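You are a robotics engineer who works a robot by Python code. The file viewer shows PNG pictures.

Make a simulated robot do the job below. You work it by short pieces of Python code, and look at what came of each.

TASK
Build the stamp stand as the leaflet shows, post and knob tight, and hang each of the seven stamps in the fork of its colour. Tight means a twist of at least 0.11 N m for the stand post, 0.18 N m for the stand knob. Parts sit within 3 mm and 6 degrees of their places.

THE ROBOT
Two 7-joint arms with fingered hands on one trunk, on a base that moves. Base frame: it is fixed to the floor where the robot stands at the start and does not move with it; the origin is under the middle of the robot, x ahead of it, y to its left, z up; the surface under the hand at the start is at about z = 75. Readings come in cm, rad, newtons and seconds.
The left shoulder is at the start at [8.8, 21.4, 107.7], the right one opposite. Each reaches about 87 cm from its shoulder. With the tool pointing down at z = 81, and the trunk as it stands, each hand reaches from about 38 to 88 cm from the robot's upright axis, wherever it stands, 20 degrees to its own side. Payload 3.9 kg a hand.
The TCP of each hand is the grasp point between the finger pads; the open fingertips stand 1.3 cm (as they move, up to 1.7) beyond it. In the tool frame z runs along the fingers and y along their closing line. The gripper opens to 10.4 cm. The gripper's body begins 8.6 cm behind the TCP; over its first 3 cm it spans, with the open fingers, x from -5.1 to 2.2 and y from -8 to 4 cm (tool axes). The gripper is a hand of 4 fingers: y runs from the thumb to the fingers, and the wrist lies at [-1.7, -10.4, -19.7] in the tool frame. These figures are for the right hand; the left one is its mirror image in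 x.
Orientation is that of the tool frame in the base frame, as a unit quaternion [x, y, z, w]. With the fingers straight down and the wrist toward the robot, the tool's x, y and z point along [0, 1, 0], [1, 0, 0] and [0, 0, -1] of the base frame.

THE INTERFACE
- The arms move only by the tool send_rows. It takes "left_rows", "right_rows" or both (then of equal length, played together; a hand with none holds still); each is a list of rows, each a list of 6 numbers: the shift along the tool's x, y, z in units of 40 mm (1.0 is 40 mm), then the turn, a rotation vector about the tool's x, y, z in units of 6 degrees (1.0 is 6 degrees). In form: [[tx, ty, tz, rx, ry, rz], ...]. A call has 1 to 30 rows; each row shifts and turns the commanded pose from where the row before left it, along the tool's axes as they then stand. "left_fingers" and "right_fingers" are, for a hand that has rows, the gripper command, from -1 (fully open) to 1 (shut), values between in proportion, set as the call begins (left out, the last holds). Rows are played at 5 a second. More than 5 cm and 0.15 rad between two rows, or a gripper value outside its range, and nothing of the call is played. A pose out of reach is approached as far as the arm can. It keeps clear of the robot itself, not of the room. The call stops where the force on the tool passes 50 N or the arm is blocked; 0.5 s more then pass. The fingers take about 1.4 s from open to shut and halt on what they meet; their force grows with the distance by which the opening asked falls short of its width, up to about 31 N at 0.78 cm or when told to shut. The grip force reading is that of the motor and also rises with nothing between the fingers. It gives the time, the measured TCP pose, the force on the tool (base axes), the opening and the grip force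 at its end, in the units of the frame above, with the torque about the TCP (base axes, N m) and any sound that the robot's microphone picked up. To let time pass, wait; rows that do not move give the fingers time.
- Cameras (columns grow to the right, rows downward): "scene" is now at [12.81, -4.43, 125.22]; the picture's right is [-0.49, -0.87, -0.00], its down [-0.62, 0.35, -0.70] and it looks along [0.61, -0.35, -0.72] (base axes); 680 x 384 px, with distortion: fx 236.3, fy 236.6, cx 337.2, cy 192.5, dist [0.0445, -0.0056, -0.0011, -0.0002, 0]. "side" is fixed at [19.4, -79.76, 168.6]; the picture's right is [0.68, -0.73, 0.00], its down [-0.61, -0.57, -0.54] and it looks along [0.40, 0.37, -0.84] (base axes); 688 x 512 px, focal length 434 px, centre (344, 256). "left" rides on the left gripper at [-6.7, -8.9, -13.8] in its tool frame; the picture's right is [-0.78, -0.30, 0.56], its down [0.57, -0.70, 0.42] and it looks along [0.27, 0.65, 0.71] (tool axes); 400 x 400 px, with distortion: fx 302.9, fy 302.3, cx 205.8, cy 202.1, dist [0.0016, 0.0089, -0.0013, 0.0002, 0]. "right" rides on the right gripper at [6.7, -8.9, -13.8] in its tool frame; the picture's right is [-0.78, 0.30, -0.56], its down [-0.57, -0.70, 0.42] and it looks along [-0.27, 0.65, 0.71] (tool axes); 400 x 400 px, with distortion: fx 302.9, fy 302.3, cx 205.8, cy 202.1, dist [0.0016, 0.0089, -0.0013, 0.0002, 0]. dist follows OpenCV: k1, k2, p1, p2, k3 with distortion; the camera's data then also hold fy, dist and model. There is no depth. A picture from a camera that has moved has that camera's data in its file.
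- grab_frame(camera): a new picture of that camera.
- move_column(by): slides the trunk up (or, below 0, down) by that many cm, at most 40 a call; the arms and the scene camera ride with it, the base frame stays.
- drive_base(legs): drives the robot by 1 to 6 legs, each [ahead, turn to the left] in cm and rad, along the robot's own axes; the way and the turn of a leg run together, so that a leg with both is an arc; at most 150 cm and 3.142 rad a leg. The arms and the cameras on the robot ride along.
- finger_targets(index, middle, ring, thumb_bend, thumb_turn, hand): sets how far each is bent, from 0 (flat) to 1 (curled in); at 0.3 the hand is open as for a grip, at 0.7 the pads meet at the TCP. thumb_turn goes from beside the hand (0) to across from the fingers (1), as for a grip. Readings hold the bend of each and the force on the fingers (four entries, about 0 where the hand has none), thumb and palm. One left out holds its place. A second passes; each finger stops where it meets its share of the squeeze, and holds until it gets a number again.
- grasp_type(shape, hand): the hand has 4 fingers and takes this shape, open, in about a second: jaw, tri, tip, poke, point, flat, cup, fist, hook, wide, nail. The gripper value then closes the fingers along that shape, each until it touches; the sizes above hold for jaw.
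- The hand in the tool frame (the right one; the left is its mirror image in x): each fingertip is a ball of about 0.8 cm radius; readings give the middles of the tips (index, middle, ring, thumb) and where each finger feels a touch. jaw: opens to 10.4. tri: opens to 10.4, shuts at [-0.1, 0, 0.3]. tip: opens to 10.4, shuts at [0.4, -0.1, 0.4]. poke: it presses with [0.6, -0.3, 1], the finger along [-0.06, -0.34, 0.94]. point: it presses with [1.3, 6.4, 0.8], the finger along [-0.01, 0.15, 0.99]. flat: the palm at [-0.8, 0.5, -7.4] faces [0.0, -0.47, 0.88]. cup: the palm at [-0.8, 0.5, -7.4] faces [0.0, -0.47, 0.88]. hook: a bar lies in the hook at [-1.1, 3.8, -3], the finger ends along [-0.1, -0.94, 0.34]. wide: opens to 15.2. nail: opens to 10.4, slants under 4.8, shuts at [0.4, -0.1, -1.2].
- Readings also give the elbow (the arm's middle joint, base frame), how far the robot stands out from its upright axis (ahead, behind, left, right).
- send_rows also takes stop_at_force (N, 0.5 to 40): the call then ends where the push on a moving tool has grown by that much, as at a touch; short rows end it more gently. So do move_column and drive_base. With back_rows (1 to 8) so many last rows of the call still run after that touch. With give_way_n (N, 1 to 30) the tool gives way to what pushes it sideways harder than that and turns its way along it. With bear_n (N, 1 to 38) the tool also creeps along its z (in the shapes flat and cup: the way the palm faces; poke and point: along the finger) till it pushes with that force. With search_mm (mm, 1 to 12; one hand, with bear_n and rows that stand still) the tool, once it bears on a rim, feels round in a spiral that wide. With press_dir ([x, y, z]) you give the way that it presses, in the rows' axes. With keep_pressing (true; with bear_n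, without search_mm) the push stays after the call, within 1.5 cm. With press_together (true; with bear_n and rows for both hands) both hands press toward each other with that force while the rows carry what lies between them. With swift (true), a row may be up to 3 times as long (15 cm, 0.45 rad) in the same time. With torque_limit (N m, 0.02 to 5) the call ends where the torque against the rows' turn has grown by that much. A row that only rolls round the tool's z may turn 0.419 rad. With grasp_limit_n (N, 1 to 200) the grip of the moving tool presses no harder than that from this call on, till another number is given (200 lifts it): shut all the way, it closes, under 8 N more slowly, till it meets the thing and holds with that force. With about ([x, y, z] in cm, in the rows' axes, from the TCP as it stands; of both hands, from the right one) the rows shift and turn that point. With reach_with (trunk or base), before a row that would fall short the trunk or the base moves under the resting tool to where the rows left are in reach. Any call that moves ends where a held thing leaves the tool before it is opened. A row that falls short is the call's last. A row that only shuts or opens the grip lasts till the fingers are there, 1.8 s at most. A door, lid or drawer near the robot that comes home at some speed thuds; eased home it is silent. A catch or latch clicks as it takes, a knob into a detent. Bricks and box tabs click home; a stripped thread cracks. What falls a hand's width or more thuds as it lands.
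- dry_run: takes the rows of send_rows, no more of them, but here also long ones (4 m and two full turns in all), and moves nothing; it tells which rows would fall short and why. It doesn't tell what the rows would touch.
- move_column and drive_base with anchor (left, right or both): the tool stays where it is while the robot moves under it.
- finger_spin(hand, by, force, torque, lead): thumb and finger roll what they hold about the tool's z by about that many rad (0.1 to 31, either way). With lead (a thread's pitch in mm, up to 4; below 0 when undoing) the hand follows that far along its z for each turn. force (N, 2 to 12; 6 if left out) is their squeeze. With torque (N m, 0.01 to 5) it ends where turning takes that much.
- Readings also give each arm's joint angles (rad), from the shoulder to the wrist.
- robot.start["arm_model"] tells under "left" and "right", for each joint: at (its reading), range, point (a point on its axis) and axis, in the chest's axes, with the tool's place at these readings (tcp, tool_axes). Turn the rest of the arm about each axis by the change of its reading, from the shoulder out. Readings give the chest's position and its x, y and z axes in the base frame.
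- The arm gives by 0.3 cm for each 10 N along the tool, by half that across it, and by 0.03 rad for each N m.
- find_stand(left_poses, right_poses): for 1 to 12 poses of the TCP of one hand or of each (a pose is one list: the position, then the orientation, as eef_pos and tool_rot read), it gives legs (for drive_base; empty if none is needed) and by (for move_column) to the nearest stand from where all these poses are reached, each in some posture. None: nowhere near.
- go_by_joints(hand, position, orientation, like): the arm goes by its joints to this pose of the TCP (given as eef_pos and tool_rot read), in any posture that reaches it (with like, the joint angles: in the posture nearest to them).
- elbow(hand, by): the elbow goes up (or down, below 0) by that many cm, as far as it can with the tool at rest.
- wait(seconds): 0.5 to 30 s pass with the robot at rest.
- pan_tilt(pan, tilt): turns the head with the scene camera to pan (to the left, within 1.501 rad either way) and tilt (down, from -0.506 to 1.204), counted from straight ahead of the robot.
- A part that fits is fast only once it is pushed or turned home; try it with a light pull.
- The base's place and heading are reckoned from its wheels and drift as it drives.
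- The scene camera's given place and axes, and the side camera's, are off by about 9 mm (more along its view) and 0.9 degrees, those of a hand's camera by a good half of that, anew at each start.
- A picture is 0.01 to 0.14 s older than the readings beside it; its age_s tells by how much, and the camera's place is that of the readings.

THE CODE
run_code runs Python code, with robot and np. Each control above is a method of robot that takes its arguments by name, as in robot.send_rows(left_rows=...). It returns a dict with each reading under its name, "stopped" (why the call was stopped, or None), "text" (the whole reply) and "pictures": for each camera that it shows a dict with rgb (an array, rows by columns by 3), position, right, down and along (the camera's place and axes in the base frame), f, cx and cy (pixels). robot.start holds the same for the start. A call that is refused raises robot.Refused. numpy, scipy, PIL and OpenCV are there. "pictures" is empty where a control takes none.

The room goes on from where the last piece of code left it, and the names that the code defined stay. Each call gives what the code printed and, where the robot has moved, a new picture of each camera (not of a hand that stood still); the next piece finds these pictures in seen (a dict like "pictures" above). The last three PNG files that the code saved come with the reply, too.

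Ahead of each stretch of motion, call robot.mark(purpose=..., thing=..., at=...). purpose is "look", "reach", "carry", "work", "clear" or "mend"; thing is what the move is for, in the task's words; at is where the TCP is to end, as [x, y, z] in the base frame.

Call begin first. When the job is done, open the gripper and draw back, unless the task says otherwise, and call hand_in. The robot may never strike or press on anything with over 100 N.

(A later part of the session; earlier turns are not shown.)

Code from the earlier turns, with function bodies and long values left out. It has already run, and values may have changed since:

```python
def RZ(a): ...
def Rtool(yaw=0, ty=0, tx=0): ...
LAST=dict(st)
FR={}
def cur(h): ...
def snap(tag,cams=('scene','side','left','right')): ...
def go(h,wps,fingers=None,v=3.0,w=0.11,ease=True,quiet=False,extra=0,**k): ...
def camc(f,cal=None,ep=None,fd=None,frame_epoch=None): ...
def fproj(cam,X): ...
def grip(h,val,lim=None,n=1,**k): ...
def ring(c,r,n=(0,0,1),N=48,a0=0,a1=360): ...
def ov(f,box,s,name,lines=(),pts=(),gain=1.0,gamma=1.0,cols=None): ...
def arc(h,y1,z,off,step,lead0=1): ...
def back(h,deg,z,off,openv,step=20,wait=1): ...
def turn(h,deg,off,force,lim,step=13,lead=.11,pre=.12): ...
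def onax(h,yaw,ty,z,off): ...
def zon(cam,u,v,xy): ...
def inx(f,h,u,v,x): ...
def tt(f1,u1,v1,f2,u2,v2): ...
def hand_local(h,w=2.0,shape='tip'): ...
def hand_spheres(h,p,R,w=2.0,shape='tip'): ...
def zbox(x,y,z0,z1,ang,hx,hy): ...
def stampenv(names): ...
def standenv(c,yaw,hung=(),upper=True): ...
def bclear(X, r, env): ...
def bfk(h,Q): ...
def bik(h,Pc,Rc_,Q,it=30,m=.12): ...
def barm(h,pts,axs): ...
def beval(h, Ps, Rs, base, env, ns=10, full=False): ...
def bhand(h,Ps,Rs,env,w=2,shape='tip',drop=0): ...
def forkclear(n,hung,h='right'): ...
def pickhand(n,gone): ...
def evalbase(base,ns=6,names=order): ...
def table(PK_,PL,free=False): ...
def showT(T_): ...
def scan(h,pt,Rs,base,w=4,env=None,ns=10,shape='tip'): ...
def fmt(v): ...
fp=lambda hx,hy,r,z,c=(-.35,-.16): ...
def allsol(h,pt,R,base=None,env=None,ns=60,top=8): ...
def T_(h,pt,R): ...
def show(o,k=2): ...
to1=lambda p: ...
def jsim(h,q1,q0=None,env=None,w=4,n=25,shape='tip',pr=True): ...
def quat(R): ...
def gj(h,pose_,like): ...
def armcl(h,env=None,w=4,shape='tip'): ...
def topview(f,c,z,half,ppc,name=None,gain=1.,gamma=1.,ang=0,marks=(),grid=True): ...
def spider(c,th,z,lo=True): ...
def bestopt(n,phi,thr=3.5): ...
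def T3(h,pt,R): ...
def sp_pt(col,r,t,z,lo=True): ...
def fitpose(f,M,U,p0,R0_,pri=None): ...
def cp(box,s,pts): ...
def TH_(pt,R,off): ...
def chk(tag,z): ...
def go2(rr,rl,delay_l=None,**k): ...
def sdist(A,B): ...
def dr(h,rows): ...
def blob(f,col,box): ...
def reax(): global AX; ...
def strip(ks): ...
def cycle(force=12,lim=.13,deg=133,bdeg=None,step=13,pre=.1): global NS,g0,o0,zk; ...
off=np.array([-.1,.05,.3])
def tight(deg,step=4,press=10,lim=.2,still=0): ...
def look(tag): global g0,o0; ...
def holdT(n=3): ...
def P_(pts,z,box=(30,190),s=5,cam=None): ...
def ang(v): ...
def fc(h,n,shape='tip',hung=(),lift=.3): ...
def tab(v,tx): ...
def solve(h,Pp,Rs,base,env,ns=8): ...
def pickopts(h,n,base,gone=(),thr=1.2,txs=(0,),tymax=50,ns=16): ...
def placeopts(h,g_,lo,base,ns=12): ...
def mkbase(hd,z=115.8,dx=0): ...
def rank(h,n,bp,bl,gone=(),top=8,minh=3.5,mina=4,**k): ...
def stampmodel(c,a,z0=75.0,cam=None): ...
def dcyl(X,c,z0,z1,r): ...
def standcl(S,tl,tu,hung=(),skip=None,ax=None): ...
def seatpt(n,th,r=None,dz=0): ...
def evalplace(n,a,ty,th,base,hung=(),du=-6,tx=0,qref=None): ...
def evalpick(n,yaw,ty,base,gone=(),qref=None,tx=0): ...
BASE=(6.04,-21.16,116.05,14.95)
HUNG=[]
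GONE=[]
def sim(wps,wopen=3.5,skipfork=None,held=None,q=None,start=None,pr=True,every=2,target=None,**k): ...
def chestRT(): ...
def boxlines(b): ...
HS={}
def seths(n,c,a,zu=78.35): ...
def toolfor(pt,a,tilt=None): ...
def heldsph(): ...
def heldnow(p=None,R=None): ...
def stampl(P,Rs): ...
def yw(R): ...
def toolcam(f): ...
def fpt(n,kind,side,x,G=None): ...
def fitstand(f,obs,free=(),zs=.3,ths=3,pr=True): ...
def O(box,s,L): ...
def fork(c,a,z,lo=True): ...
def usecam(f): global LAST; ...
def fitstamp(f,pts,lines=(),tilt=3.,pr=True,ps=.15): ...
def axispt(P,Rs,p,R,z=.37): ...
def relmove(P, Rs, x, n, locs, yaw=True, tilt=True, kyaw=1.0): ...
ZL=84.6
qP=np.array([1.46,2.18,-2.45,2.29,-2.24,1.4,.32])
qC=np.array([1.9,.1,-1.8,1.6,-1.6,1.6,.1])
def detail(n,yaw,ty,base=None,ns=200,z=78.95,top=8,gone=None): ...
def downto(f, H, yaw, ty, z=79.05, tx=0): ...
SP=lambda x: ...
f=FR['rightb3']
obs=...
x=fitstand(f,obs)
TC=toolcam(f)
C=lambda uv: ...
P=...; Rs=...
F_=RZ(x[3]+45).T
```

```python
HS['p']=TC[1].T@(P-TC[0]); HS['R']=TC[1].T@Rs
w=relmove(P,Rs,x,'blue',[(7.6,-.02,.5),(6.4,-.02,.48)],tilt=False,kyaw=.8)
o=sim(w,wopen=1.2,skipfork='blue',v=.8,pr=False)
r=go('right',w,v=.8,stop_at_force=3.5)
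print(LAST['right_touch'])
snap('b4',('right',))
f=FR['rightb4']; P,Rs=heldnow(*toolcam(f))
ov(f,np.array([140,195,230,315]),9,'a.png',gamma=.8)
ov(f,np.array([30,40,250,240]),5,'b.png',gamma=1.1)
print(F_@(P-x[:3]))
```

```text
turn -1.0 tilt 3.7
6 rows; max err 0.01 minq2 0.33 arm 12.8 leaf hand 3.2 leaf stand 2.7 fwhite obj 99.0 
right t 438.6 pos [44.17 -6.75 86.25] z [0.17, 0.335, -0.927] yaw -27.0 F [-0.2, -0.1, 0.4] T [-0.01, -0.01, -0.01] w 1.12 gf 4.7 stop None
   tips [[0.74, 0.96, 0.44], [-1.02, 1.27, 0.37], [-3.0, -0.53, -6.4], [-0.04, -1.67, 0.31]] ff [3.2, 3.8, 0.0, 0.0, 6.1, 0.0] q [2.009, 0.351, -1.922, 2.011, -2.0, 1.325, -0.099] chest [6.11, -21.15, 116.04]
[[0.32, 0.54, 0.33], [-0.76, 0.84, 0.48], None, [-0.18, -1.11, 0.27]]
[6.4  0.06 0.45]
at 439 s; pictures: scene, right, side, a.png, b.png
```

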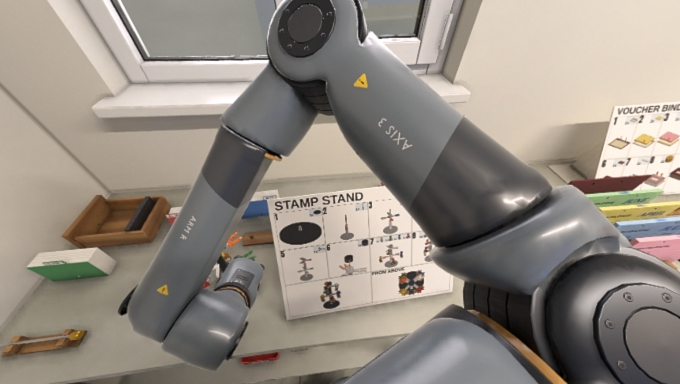

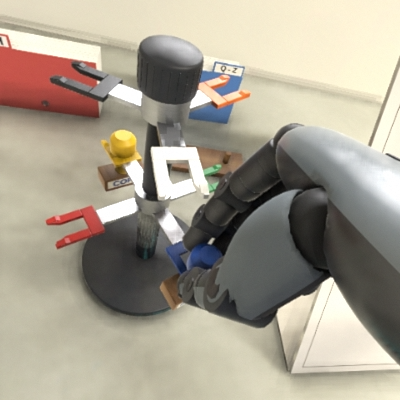

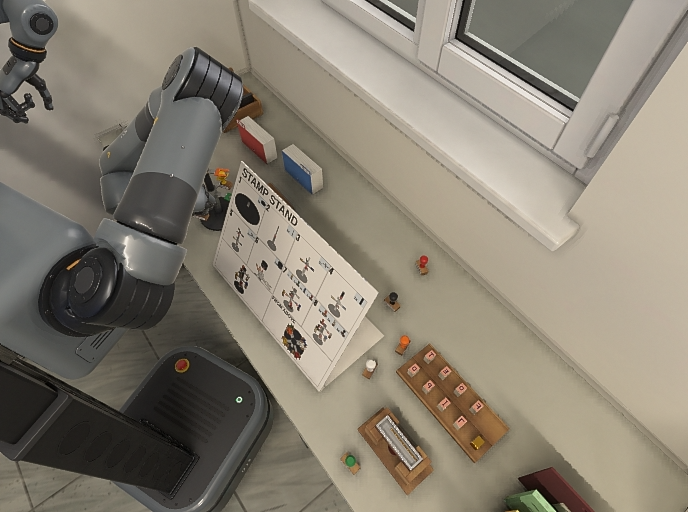

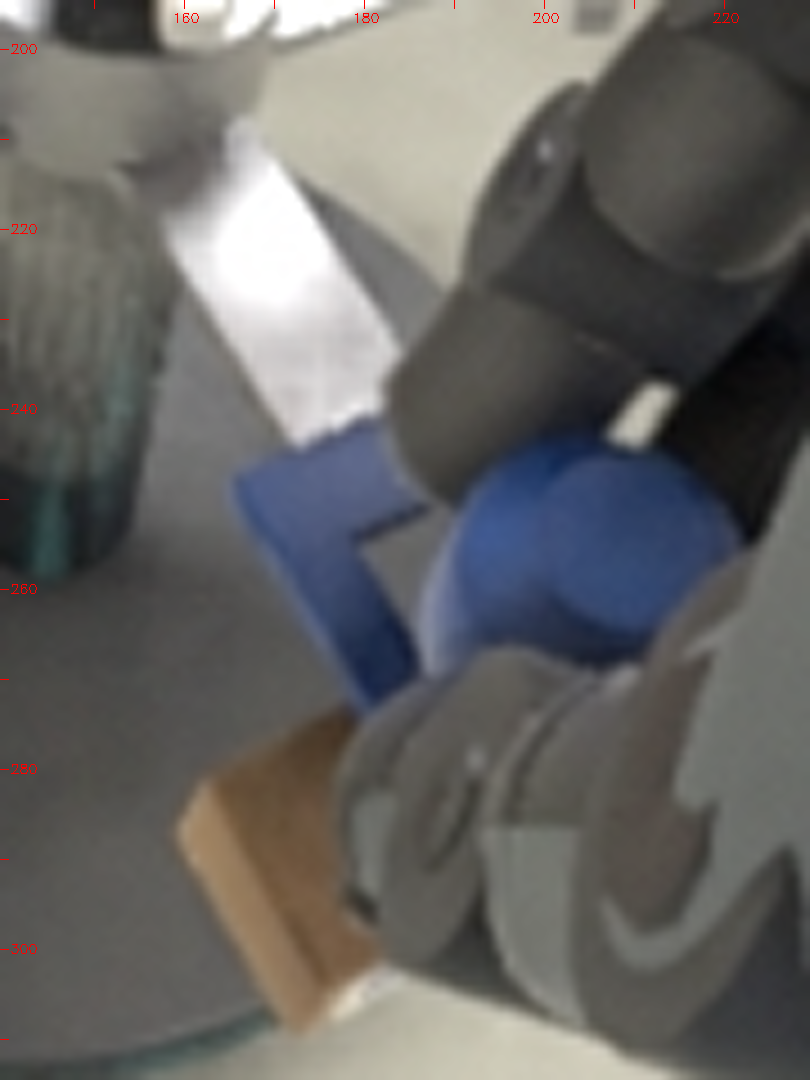

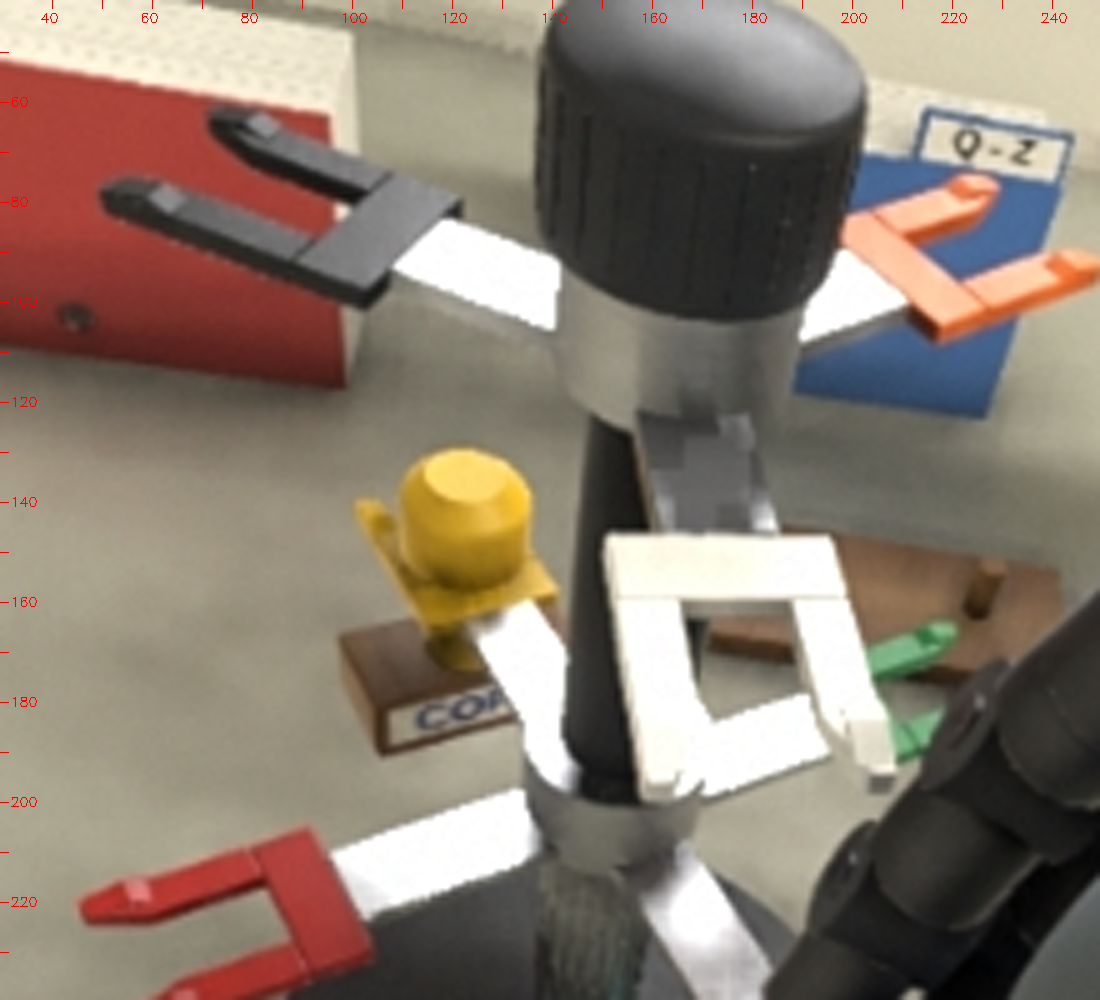

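```python
obs=O((140,195),9,[('blue','b',-1,(236,478)),('blue','sg',-1,(354,535))])
obs+=O((30,40),5,[('white','b',-1,(608,533)),('white','b',1,(832,536)),('white','s',-1,(618,597)),('white','s',1,(849,596)),('red','b',-1,(311,826)),('red','b',1,(373,946)),('red','s',-1,(250,845)),('red','s',1,(307,972)),('black','b',-1,(461,200)),('black','b',1,(365,291)),('black','s',-1,(389,173)),('black','s',1,(295,260)),('orange','b',-1,(940,326)),('orange','s',-1,(988,309)),('orange','s',1,(874,210))])
x=fitstand(f,obs); TC=toolcam(f)
P,Rs=fitstamp(f,[((0,0,1.75),C((635,542))),((1.87,-.87,-1.95),C((206,778))),((1.87,.87,-1.95),C((328,985))),((1.87,.87,-3.35),C((301,1036))),((1.87,-.87,-3.35),C((176,828)))],[((1.87,-.87,-1.95),(-1.87,-.87,-1.95),C((345,708)))],ps=.08,tilt=6)
F_=RZ(x[3]+45).T
print(F_@(P-x[:3]),F_@Rs[:,2],F_@Rs[:,0],axispt(P,Rs,*TC))
print([ (F_@(TC[0]+TC[1]@np.array(t)-x[:3])).round(2) for t in LAST['right_fingertips']])
```

```text
x [ 49.92  -4.3   84.65 158.56 153.35] sd [0.02 0.01 0.02 0.21 0.15] res [-0.1 -0.8  0.4 -0.2 -0.3  0.8 -0.1  0.8 -0.1  0.8  0.1  1.   0.5 -0.7  0.6 -0.2  0.2 -0.6  1.  -0.7 -0.  -0.8 -0.6  0.   0.4 -0.7 -1.8  0.4  0.5  0.   0.8
 -0.2 -0.8 -0.1]
dP [-0.04 -0.06  0.01] dR [ 0.1 -1.4  1.5] sd [0.04 0.02 0.07] [0.5 0.6 1. ] res [-0.8  0.8  1.1 -1.5  1.3 -0.5 -1.6  0.8  0.6  2.1  1.8]
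[6.41 0.06 0.47] [0.07 0.04 1.  ] [ 0.04 -1.    0.03] [-0.41 -0.05  0.37]
[array([4.97, 0.16, 1.47]), array([6.06, 1.46, 0.87]), array([10.58,  2.85,  6.4 ]), array([ 7.24, -1.38,  1.3 ])]
at 439 s; pictures: none, as the robot has not moved
```

```python
HS['p']=TC[1].T@(P-TC[0]); HS['R']=TC[1].T@Rs
w=relmove(P,Rs,x,'blue',[(5.7,.02,.42),(5.3,.02,.22)],tilt=False,kyaw=.8)
r=go('right',w,v=.5,stop_at_force=3.5)
print(LAST['right_touch'])
snap('b5',('right',))
f=FR['rightb5']; P,Rs=heldnow(*toolcam(f))
ov(f,np.array([140,195,230,315]),9,'a.png',gamma=.8)
ov(f,np.array([40,60,260,260]),5,'b.png',gamma=1.1)
print(F_@(P-x[:3]))
```

```text
turn -1.7 tilt 4.6
right t 440.1 pos [45.2  -6.42 86.07] z [0.178, 0.334, -0.926] yaw -28.6 F [-0.7, -1.4, 2.7] T [-0.04, 0.0, -0.03] w 1.13 gf 7.2 stop None
   tips [[0.74, 0.96, 0.44], [-1.04, 1.16, 0.28], [-3.0, -0.53, -6.4], [0.06, -1.71, 0.32]] ff [2.8, 6.8, 0.1, 0.1, 5.6, 0.0] q [1.997, 0.346, -1.927, 1.969, -1.991, 1.323, -0.108] chest [6.08, -21.18, 116.04]
[[0.35, 0.58, 0.28], [-1.03, 0.79, 0.71], None, [-0.21, -1.13, 0.17]]
[ 5.35 -0.1   0.23]
at 440 s; pictures: scene, right, side, a.png, b.png
```

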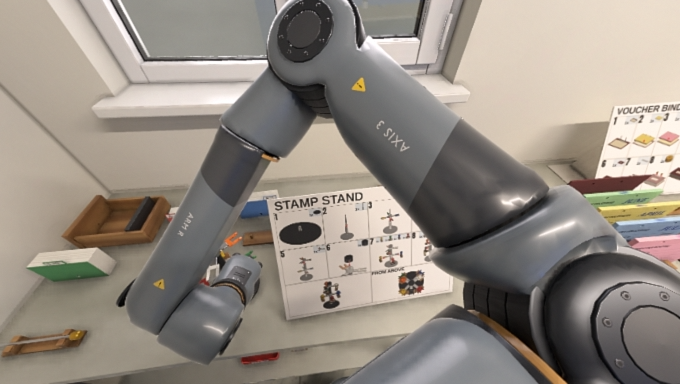

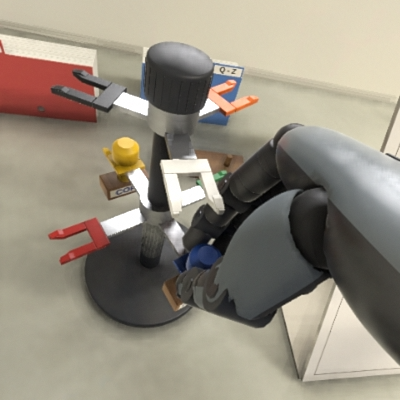

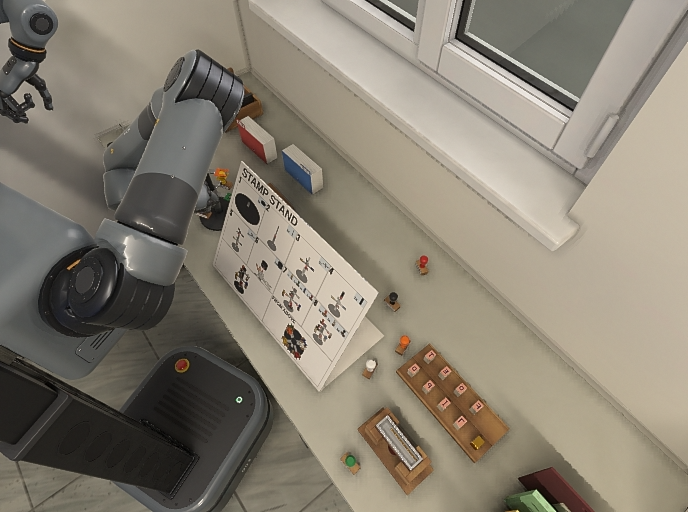

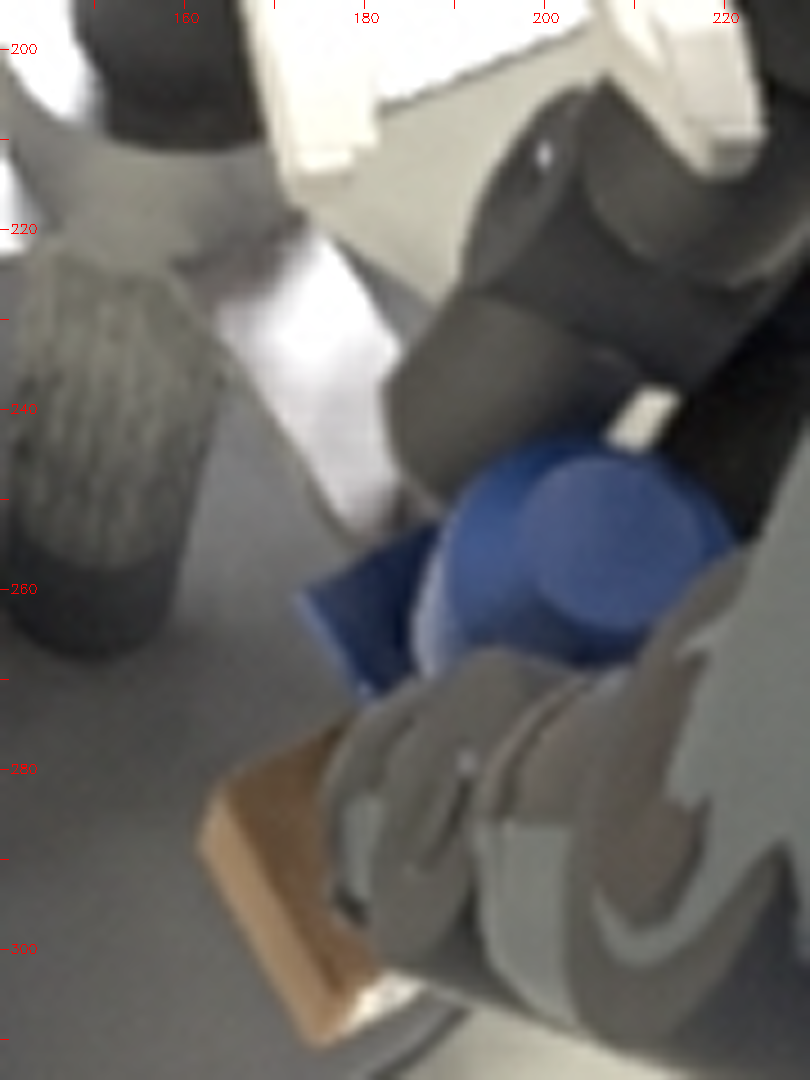

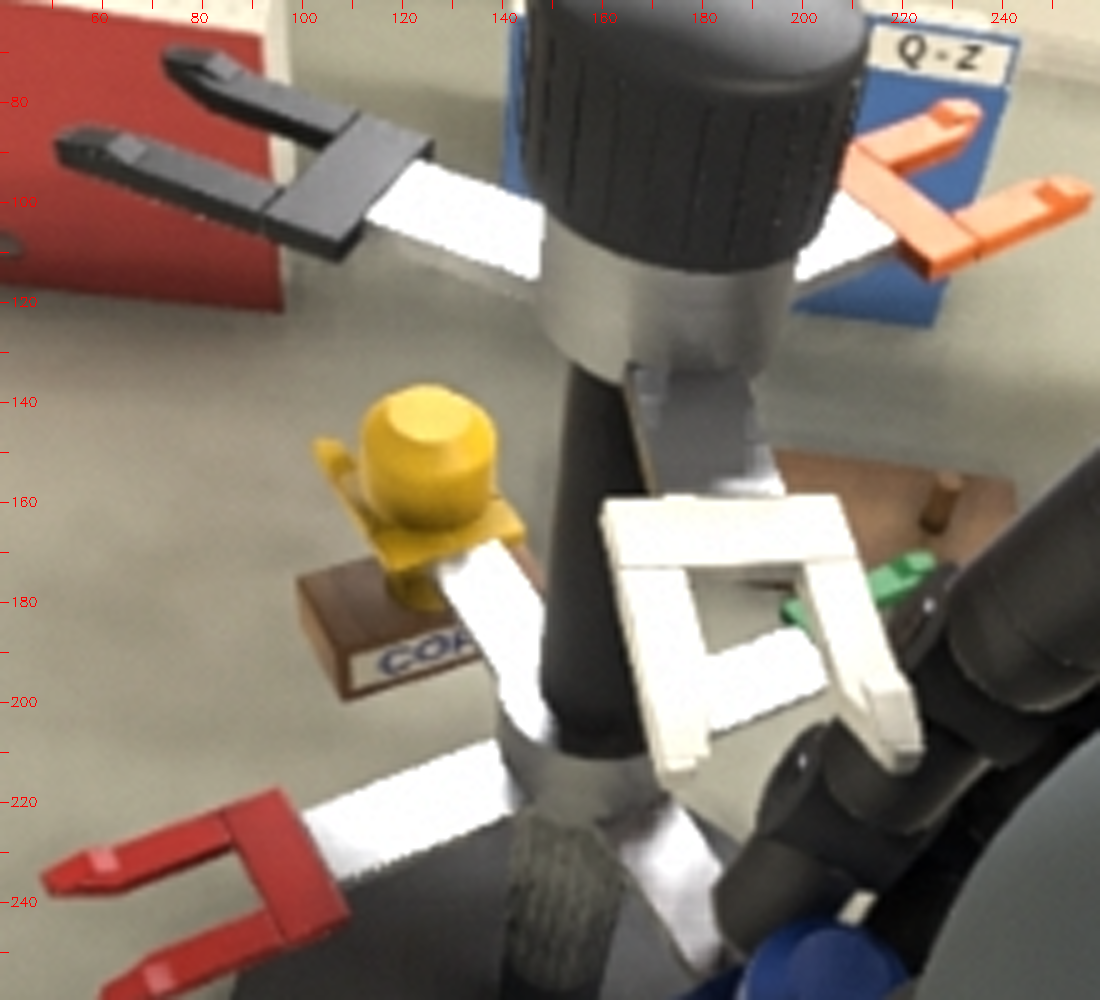

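```python
obs=O((140,195),9,[('blue','b',-1,(300,590))])
obs+=O((40,60),5,[('white','b',-1,(604,497)),('white','b',1,(837,494)),('white','s',-1,(619,566)),('white','s',1,(859,560)),('red','b',-1,(278,788)),('red','b',1,(349,906)),('red','s',-1,(219,810)),('red','s',1,(283,936)),('black','b',-1,(433,141)),('black','b',1,(339,241)),('black','s',-1,(359,111)),('black','s',1,(263,210)),('orange','b',-1,(931,264)),('orange','s',-1,(979,243)),('orange','s',1,(858,141))])
x=fitstand(f,obs); TC=toolcam(f)
P,Rs=fitstamp(f,[((0,0,1.75),C((610,542))),((1.87,-.87,-1.95),C((220,788))),((1.87,.87,-1.95),C((336,993))),((1.87,.87,-3.35),C((317,1048))),((1.87,-.87,-3.35),C((197,845)))],[((1.87,-.87,-1.95),(-1.87,-.87,-1.95),C((345,715)))],ps=.08,tilt=6)
F_=RZ(x[3]+45).T
print(F_@(P-x[:3]),F_@Rs[:,2],F_@Rs[:,0],axispt(P,Rs,*TC))
print([ (F_@(TC[0]+TC[1]@np.array(t)-x[:3])).round(2) for t in LAST['right_fingertips']])
```

```text
x [ 49.88  -4.17  84.62 158.17 152.91] sd [0.02 0.01 0.02 0.23 0.14] res [ 0.6 -1.2 -0.2  0.8 -0.3  0.6 -0.2  1.  -0.2  0.7  1.  -1.5  0.7  0.6  0.  -1.3  0.8 -0.  -0.1 -0.9 -0.7  0.2  0.  -0.3 -1.6  0.5  0.9 -0.2  1.  -0.2 -1.
 -0.1]
dP [-0.01  0.04 -0.01] dR [-3.3  1.2 -0.5] sd [0.03 0.02 0.07] [0.5 0.6 1. ] res [-0.1  0.6 -0.2 -1.3  1.4 -0.6 -0.9  0.3  0.1  1.1  0.1]
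[5.37 0.03 0.24] [ 0.03 -0.01  1.  ] [ 0.01 -1.   -0.01] [-0.34 -0.09  0.37]
[array([3.94, 0.22, 1.26]), array([5.16, 1.43, 0.73]), array([9.61, 2.79, 6.17]), array([ 6.12, -1.47,  1.11])]
at 440 s; pictures: none, as the robot has not moved
```

```python
p,R=cur('right')
robot.mark(purpose='clear',thing='blue stamp',at=[float(v) for v in p+[-3,-1.5,4]])
r=grip('right',.5,n=3)
snap('b6',('right',))
f=FR['rightb6']; ov(f,np.array([140,215,230,325]),9,'a.png',gamma=.8)
HUNG.append('blue'); AX=np.array([50.0,-4.2]); THL=158.6; THU=153.1
```

```text
right t 441.7 pos [45.26 -6.06 85.91] z [0.178, 0.334, -0.926] yaw -28.6 F [0.3, 1.1, 0.1] T [-0.03, 0.06, -0.01] w 2.65 gf 0.1 stop None
   tips [[0.95, 2.09, 0.38], [-1.19, 2.05, 0.36], [-3.03, -0.75, -5.36], [-0.01, -2.23, 0.34]] ff [0.0, 0.1, 0.1, 0.1, 0.0, 0.1] q [1.995, 0.344, -1.927, 1.967, -1.993, 1.323, -0.106] chest [6.11, -21.15, 116.04]
at 442 s; pictures: scene, right, side, a.png
```

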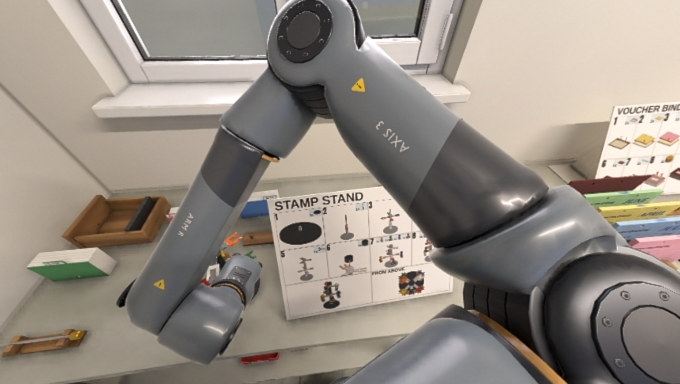

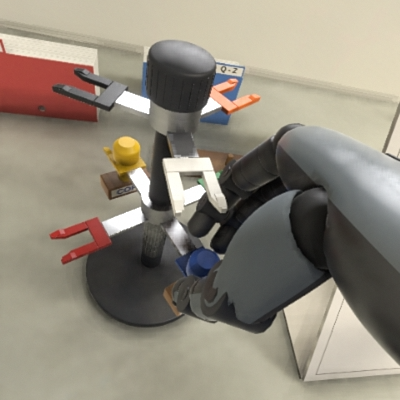

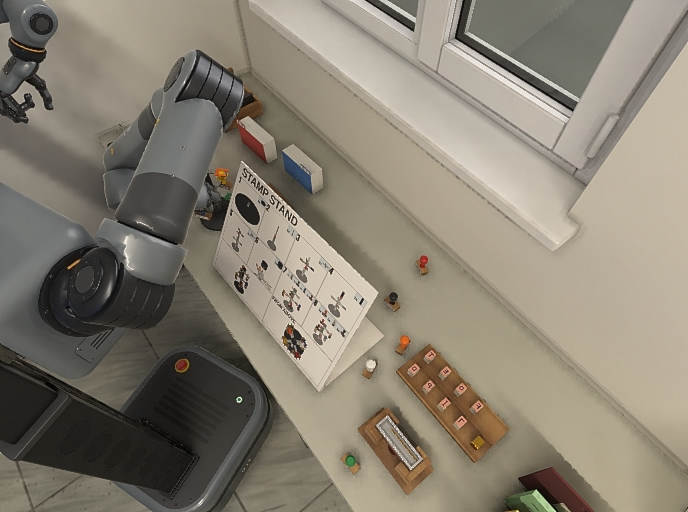

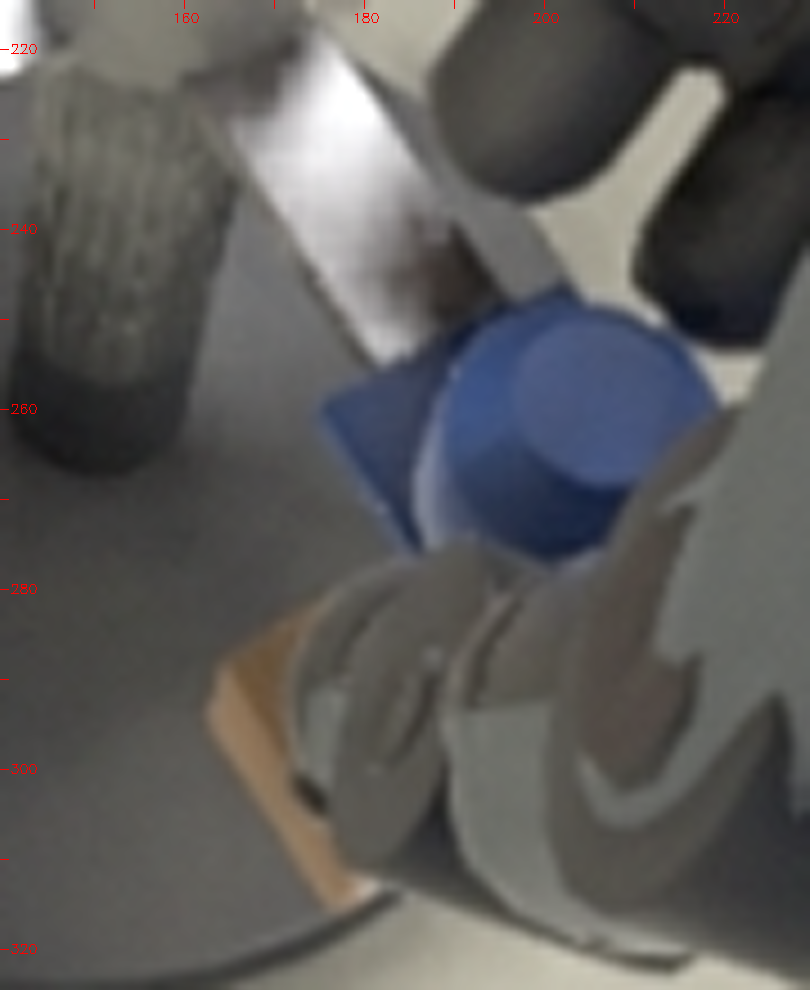

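```python
qA=np.array([1.7,.7,-2.3,1.2,-1.7,1.1,-.4]); qB=np.array([1.6,.3,-2.1,1,0,1.1,1.8])
LO4=['yellow','blue','green','red']
for th in (55,62,69):
    print('theta',th)
    for a in (45,55): evalplace('green',a,22,th,BASE,HUNG,du=-5.5,qref=qC)
    for a in (95,105): evalplace('red',a,22,th,BASE,HUNG+['green'],du=-5.5,qref=qB)
    for a,ty in ((78,5),(60,8)): evalplace('white',a,ty,th,BASE,LO4,du=-5.5,qref=qB)
    evalplace('orange',78,5,th,BASE,LO4+['white'],du=-5.5,qref=qC)
    evalplace('black',285,-15,th,BASE,LO4+['white','orange'],du=-5.5,qref=qA); evalplace('black',78,5,th,BASE,LO4+['white','orange'],du=-5.5,qref=qB); evalplace('black',100,5,th,BASE,LO4+['white','orange'],du=-5.5,qref=qB)
G=GONE
for yaw in (222,232): evalpick('green',yaw,22,BASE,G,qref=qP)
for yaw in (249,259,69,79): evalpick('red',yaw,22,BASE,G)
```

```text
theta 55
  green a 45 ty 22 th 55 phi 190 yaw 235: stand 1.6 forange env 7.3 leaf arm 8.6 [ 1.65  0.05 -1.77  1.02 -1.25  1.88  0.65]
  green a 55 ty 22 th 55 phi 190 yaw 245: stand 1.3 forange env 7.0 leaf arm 9.5 [ 1.67  0.06 -1.76  1.1  -1.33  1.87  0.56]
  red a 95 ty 22 th 55 phi 10 yaw 105: stand 1.7 fblack env 2.6 leaf arm 6.5 [ 1.58  0.56 -2.04  1.14 -0.19  0.98  1.85]
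  red a 105 ty 22 th 55 phi 10 yaw 115: stand 1.5 fwhite env 4.0 leaf arm 6.8 [ 1.62  0.45 -2.14  1.   -0.09  1.13  1.69]
  white a 78 ty 5 th 55 phi 79 yaw 157: stand 1.7 knob env 9.4 leaf arm 10.9 [ 1.74  0.41 -1.92  1.05 -0.4   1.37  1.29]
  white a 60 ty 8 th 55 phi 79 yaw 139: stand 1.3 knob env 8.2 leaf arm 10.9 [ 2.    0.4  -2.32  1.26  0.12  1.11  1.29]
  orange a 78 ty 5 th 55 phi 199 yaw 277: stand 1.7 knob env 6.7 leaf arm 16.0 [ 1.85  0.3  -1.7   1.38 -1.33  1.84 -0.06]
  black a 285 ty -15 th 55 phi 319 yaw 244: stand 1.4 knob env 3.8 leaf arm 12.8 [ 1.78  0.33 -1.93  0.91 -0.82  1.89 -0.19]
  black a 78 ty 5 th 55 phi 319 yaw 37: stand 1.7 knob env 1.6 leaf arm 8.1 [ 2.05  0.93 -2.18  2.27  0.74 -0.64  1.87]
  black a 100 ty 5 th 55 phi 319 yaw 59: stand 1.0 knob env 1.6 leaf arm 4.5 [ 2.22  0.86 -2.45  2.13  0.38 -0.13  1.96]
theta 62
  green a 45 ty 22 th 62 phi 197 yaw 242: stand 1.6 forange env 6.5 leaf arm 9.6 [ 1.69  0.07 -1.8   1.11 -1.27  1.85  0.58]
  green a 55 ty 22 th 62 phi 197 yaw 252: stand 1.3 forange env 6.2 leaf arm 11.3 [ 1.75  0.08 -1.84  1.2  -1.3   1.8   0.49]
  red a 95 ty 22 th 62 phi 17 yaw 112: stand 1.7 fblack env 3.9 leaf arm 6.6 [ 1.61  0.47 -2.11  1.03 -0.11  1.09  1.74]
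  red a 105 ty 22 th 62 phi 17 yaw 122: stand 1.5 fwhite env 5.5 leaf arm 6.4 [ 1.59  0.37 -2.12  0.86 -0.14  1.26  1.64]
  white a 78 ty 5 th 62 phi 86 yaw 164: stand 1.7 knob env 10.3 leaf arm 11.8 [ 1.84  0.34 -2.09  1.03 -0.23  1.4   1.13]
  white a 60 ty 8 th 62 phi 86 yaw 146: stand 1.3 knob env 8.8 leaf arm 11.1 [ 1.87  0.42 -2.12  1.16 -0.15  1.22  1.36]
  orange a 78 ty 5 th 62 phi 206 yaw 284: stand 1.7 knob env 6.3 leaf arm 16.7 [ 1.89  0.32 -1.72  1.45 -1.36  1.8  -0.15]
  black a 285 ty -15 th 62 phi 326 yaw 251: stand 1.4 knob env 4.7 leaf arm 13.6 [ 1.83  0.27 -2.01  0.88 -0.8   1.89 -0.33]
  black a 78 ty 5 th 62 phi 326 yaw 44: stand 1.7 knob env 1.8 leaf arm 6.9 [ 2.1   0.92 -2.24  2.23  0.71 -0.49  1.81]
  black a 100 ty 5 th 62 phi 326 yaw 66: stand 1.0 knob env 2.3 leaf arm 4.2 [ 2.19  0.86 -2.42  2.1   0.52 -0.05  1.71]
theta 69
  green a 45 ty 22 th 69 phi 204 yaw 249: stand 1.6 forange env 5.6 leaf arm 11.0 [ 1.75  0.09 -1.85  1.19 -1.26  1.79  0.51]
  green a 55 ty 22 th 69 phi 204 yaw 259: stand 1.3 forange env 5.3 leaf arm 12.0 [ 1.78  0.1  -1.85  1.28 -1.35  1.76  0.43]
  red a 95 ty 22 th 69 phi 24 yaw 119: stand 1.7 fblack env 5.3 leaf arm 6.3 [ 1.61  0.38 -2.13  0.91 -0.11  1.21  1.67]
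  red a 105 ty 22 th 69 phi 24 yaw 129: stand 1.5 fwhite env 6.9 leaf NO IK 
  white a 78 ty 5 th 69 phi 93 yaw 171: stand 1.7 knob env 11.2 leaf arm 12.1 [ 1.85  0.3  -2.09  0.99 -0.26  1.47  1.04]
  white a 60 ty 8 th 69 phi 93 yaw 153: stand 1.3 knob env 9.4 leaf arm 11.8 [ 1.95  0.34 -2.27  1.14  0.01  1.28  1.19]
  orange a 78 ty 5 th 69 phi 213 yaw 291: stand 1.7 knob env 5.6 leaf arm 16.5 [ 1.87  0.36 -1.69  1.52 -1.45  1.8  -0.22]
  black a 285 ty -15 th 69 phi 333 yaw 258: stand 1.4 knob env 5.7 leaf arm 14.3 [ 1.86  0.23 -2.05  0.85 -0.82  1.89 -0.45]
  black a 78 ty 5 th 69 phi 333 yaw 51: stand 1.7 knob env 2.3 leaf arm 7.2 [ 1.79  1.02 -1.92  2.22  0.89 -0.62  1.36]
  black a 100 ty 5 th 69 phi 333 yaw 73: stand 1.0 knob env 3.1 leaf arm 6.0 [ 2.05  0.9  -2.29  1.86 -0.44  0.23  2.5 ]
  pick green yaw 222 ty 22 hand 2.7 table arm 7.9 (best 7.9) [ 1.41  2.42 -2.43  2.26 -2.41  1.31  0.06]
  pick green yaw 232 ty 22 hand 2.7 table arm 9.5 (best 9.5) [ 1.32  2.45 -2.4   2.32 -2.55  1.22  0.  ]
  pick red yaw 249 ty 22 hand 0.9 sill arm 3.6 (best 3.6) [ 1.    1.18 -1.31  1.21 -2.21  1.54 -0.44]
  pick red yaw 259 ty 22 hand 1.5 sill arm 5.0 (best 5.0) [ 1.12  1.26 -1.53  1.32 -2.16  1.38 -0.48]
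  pick red yaw 69 ty 22 NO IK hand -2.2 sill
  pick red yaw 79 ty 22 NO IK hand -3.6 wall
at 442 s; pictures: none, as the robot has not moved
```

```python
p,R=cur('right'); er=RZ(204)[:,0]; et=RZ(294)[:,0]
w1=[(p+[0,0,1.0]+er*.2,R),(p+[0,0,2.3]+er*1.3+et*.3,R),(p+[0,0,4.0]+er*3.6+et*1.0,R)]
w2=[(np.array([41.3,-8.8,95.]),Rtool(320,15)),(np.array([44.8,-6.3,99.3]),Rtool(300,6)),TH_([AX[0],AX[1],98.0],Rtool(285),off)]
o=sim(w1+w2,wopen=3.0,skipfork='blue',v=2,every=1)
o2=sim([TH_([AX[0],AX[1],94.5],Rtool(285),off)]+[TH_([AX[0],AX[1],95.4],Rtool(y_),off) for y_ in (284,235,184)],q=o[-1][2],start=o[-1][:2],wopen=3.0,every=4)
```

```text
[45.2 -6.1 86.6] [ 2.    0.35 -1.92  1.97 -1.98  1.33 -0.12] e0.0 arm 12.6 leaf hand 3.4 leaf st 0.5 sblue 
[44.6 -6.5 87.7] [ 2.03  0.38 -1.9   2.01 -1.96  1.34 -0.12] e0.0 arm 13.4 leaf hand 3.6 leaf st 0.6 sblue 
[43.4 -7.6 88.9] [ 2.06  0.4  -1.88  2.07 -1.94  1.36 -0.09] e0.0 arm 14.6 leaf hand 3.6 leaf st 1.8 sblue 
[42.3 -8.5 90.1] [ 2.08  0.43 -1.86  2.12 -1.9   1.39 -0.08] e0.0 arm 15.8 leaf hand 4.1 leaf st 3.0 fwhite 
[41.7 -8.7 92. ] [ 2.1   0.44 -1.81  2.09 -1.78  1.44 -0.12] e0.0 arm 17.5 leaf hand 5.1 leaf st 2.8 fwhite 
[41.4 -8.8 94.1] [ 2.12  0.46 -1.77  2.05 -1.66  1.5  -0.17] e0.0 arm 19.1 leaf hand 6.3 leaf st 3.4 fwhite 
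[41.4 -8.7 95.7] [ 2.13  0.47 -1.74  1.99 -1.56  1.55 -0.2 ] e0.0 arm 20.1 leaf hand 7.1 leaf st 4.4 fwhite 
[42.1 -8.1 97.4] [ 2.13  0.47 -1.73  1.9  -1.47  1.61 -0.24] e0.0 arm 20.6 leaf hand 7.7 leaf st 5.1 fwhite 
[43.4 -7.2 98.7] [ 2.12  0.45 -1.73  1.78 -1.39  1.67 -0.29] e0.0 arm 20.8 leaf hand 8.2 leaf st 5.0 knob 
[44.7 -6.4 99.3] [ 2.1   0.42 -1.74  1.65 -1.33  1.72 -0.32] e0.0 arm 20.8 leaf hand 8.4 leaf st 4.4 knob 
[46.2 -5.6 99.3] [ 2.08  0.39 -1.75  1.53 -1.29  1.76 -0.34] e0.0 arm 20.5 leaf hand 8.2 leaf st 3.5 knob 
[48.  -4.9 99. ] [ 2.05  0.35 -1.77  1.4  -1.25  1.79 -0.37] e0.0 arm 20.1 leaf hand 8.1 leaf st 2.8 knob 
[49.4 -4.4 98.6] [ 2.02  0.32 -1.79  1.3  -1.23  1.82 -0.4 ] e0.0 arm 19.8 leaf hand 8.0 leaf st 2.2 knob 
[50.1 -4.1 98.3] [ 2.    0.3  -1.8   1.24 -1.22  1.83 -0.41] e0.0 arm 19.6 leaf hand 8.0 leaf st 2.0 knob 
14 rows; max err 0.01 minq2 0.30 arm 12.6 leaf hand 3.4 leaf stand 0.5 sblue obj 99.0 
[50.1 -4.1 96.4] [ 1.98  0.28 -1.81  1.24 -1.24  1.8  -0.4 ] e0.0 arm 18.7 leaf hand 7.7 leaf st 0.4 knob 
[50.1 -4.1 95.7] [ 1.92  0.25 -1.82  1.12 -1.13  1.86 -0.21] e0.0 arm 17.2 leaf hand 7.6 leaf st 0.1 knob 
[50.1 -4.2 95.7] [ 1.85  0.24 -1.82  1.   -0.96  1.9   0.1 ] e0.0 arm 15.2 leaf hand 7.7 leaf st 0.1 knob 
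[50.1 -4.2 95.7] [ 1.78  0.3  -1.8   0.97 -0.8   1.85  0.45] e0.0 arm 13.4 leaf hand 8.7 leaf st 0.1 knob 
[50.1 -4.3 95.7] [ 1.73  0.41 -1.78  1.05 -0.68  1.7   0.8 ] e0.0 arm 12.2 leaf hand 10.0 leaf st 0.1 knob 
[50.1 -4.3 95.7] [ 1.71  0.48 -1.77  1.12 -0.63  1.59  0.98] e0.0 arm 11.9 leaf hand 10.6 leaf st 0.1 knob 
20 rows; max err 0.01 minq2 0.24 arm 11.9 leaf hand 7.5 leaf stand 0.1 knob obj 99.0
at 442 s; pictures: none, as the robot has not moved
```

```python
robot.mark(purpose='clear',thing='blue stamp',at=[float(v) for v in w1[-1][0]])
r=go('right',w1,v=1.3)
snap('b7',('right',))
f=FR['rightb7']; u=fproj(camc(f),seatpt('blue',THL)[None])[0].astype(int)
x=np.r_[AX,ZL,THL,THU]
ov(f,np.array([u[0]-45,u[1]-45,u[0]+45,u[1]+55]),9,'a.png',gamma=.8)
robot.mark(purpose='reach',thing='stand knob',at=[float(v) for v in TH_([AX[0],AX[1],94.5],Rtool(285),off)[0]])
r=go('right',w2,v=2.4,fingers=.15)
snap('t0',('scene','right'))
f=FR['rightt0']
ov(f,np.array([40,170,280,400]),4,'b.png',SP(x)+[ring(np.r_[AX,95.1],1.35),ring(np.r_[AX,93.4],1.35)],gamma=.7)
```

```text
right t 443.6 pos [42.38 -8.65 90.  ] z [0.18, 0.335, -0.925] yaw -28.5 F [0.3, -0.3, -0.5] T [-0.01, 0.0, 0.01] w 2.65 gf 0.1 stop None
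   tips [[0.95, 2.09, 0.38], [-1.19, 2.05, 0.36], [-3.03, -0.75, -5.36], [-0.01, -2.23, 0.34]] ff [0.0, 0.0, 0.0, 0.0, 0.0, 0.1] q [2.079, 0.435, -1.861, 2.133, -1.923, 1.382, -0.073] chest [6.12, -21.15, 116.04]
right t 446.5 pos [50.   -4.09 98.29] z [0.001, -0.004, -1.0] yaw -75.4 F [-0.2, 0.2, 0.1] T [-0.01, 0.03, 0.01] w 4.31 gf 0.0 stop None
   tips [[0.9, 2.99, 0.45], [-1.13, 3.02, 0.36], [-3.03, -0.75, -5.36], [0.07, -3.09, 0.29]] ff [0.1, 0.0, 0.0, 0.0, 0.0, 0.0] q [2.016, 0.29, -1.815, 1.232, -1.206, 1.826, -0.41] chest [6.11, -21.14, 116.06]
at 447 s; pictures: scene, right, side, a.png, b.png
```

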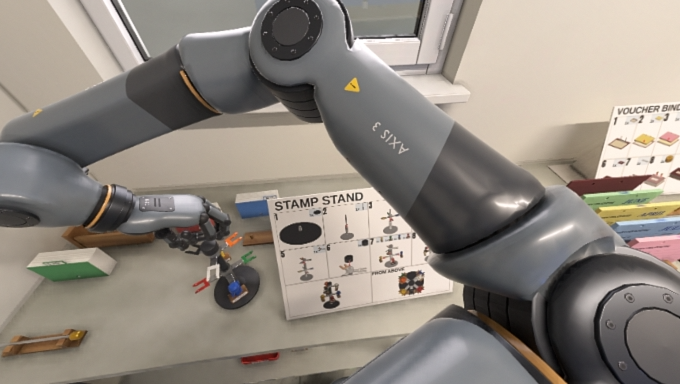

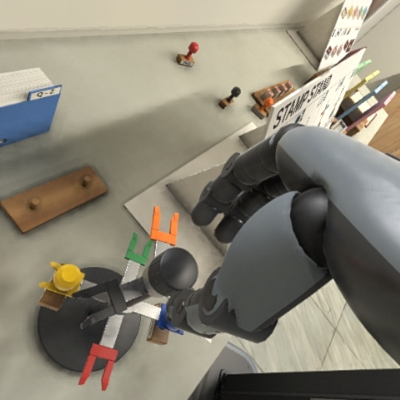

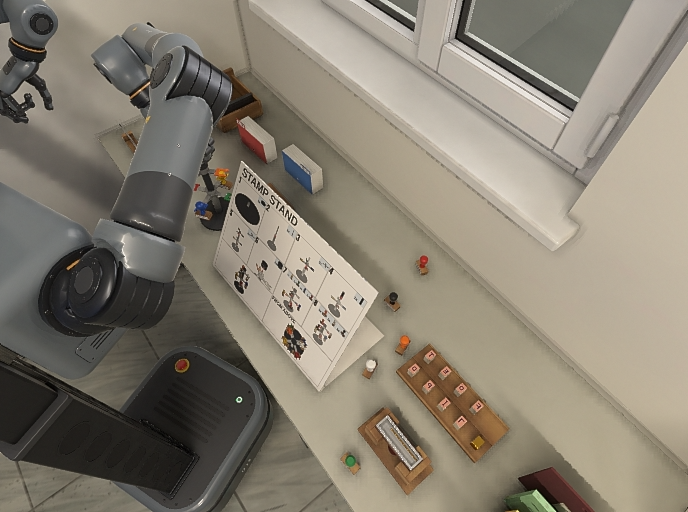

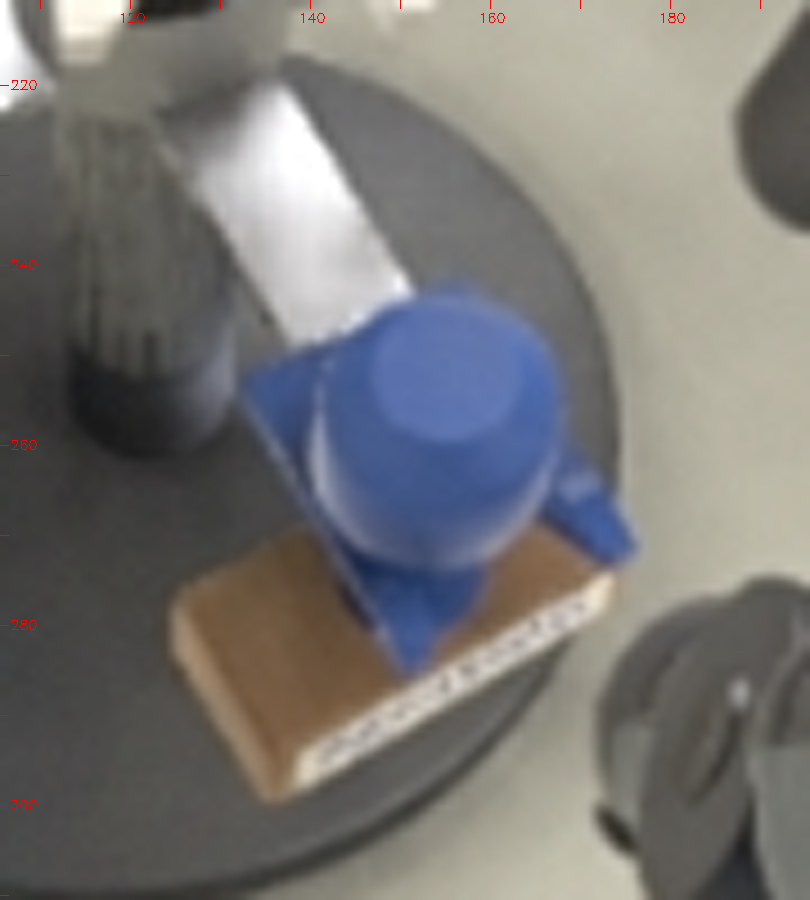

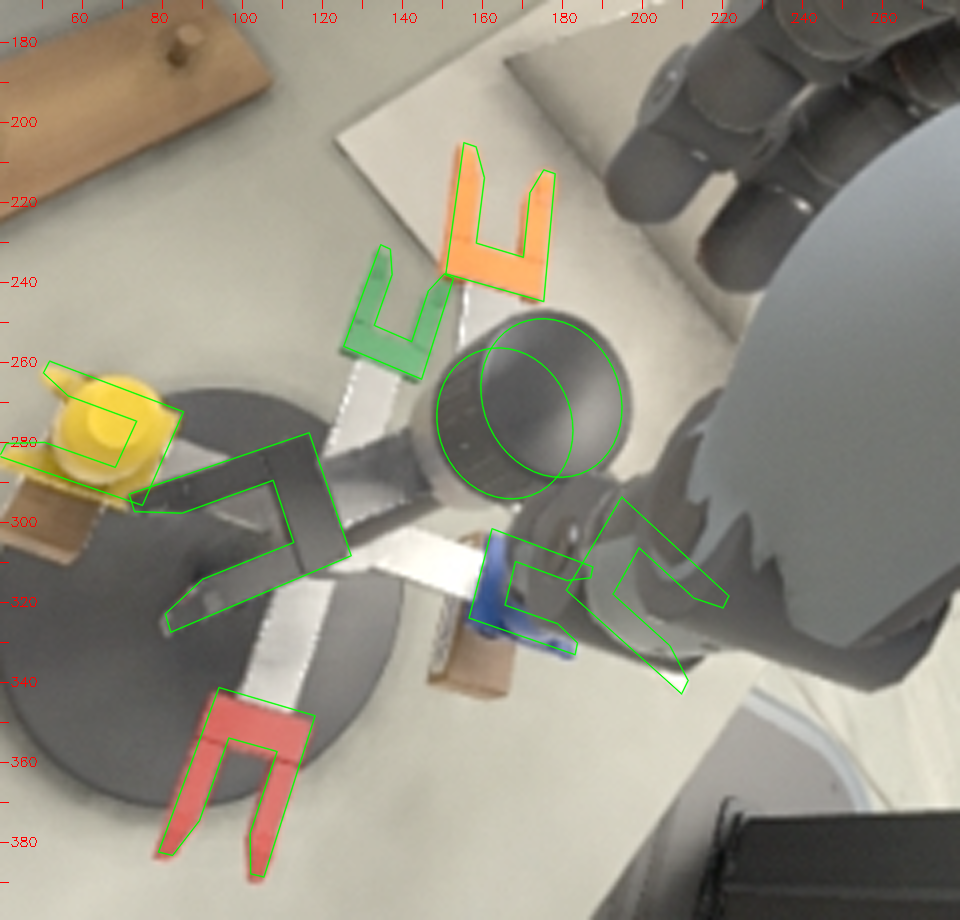

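```python
pc,Rc=toolcam(f); p,R=cur('right'); t=TH_([AX[0]+.02,AX[1],94.45],Rtool(285),off)
d=t[0]-pc; d[2]=t[0][2]-(p[2]+pc[2])/2; print(d)
r=go('right',[(p+d,t[1])],v=1.2,fingers=.2)
snap('t1',('right',))
f=FR['rightt1']; pc,Rc=toolcam(f); print(pc+Rc@off)
ov(f,np.array([100,150,280,330]),5,'b.png',SP(x)+[ring(np.r_[AX,95.1],1.45),ring(np.r_[AX,93.4],1.45)],gamma=.7,pts=[pc+Rc@np.array(t) for t in LAST['right_fingertips']])
```

```text
[ 0.15 -0.11 -3.51]
right t 448.0 pos [50.18 -4.19 94.85] z [0.005, 0.005, -1.0] yaw -74.8 F [0.4, -0.4, 0.0] T [0.04, -0.02, -0.02] w 4.24 gf 0.0 stop None
   tips [[0.88, 2.95, 0.37], [-1.13, 2.9, 0.36], [-3.03, -0.75, -5.36], [0.06, -3.0, 0.32]] ff [0.0, 0.0, 0.0, 0.0, 0.1, 0.1] q [1.981, 0.265, -1.855, 1.241, -1.222, 1.759, -0.394] chest [6.0, -21.08, 115.87]
[49.96 -4.08 94.46]
at 448 s; pictures: scene, right, side, b.png
```

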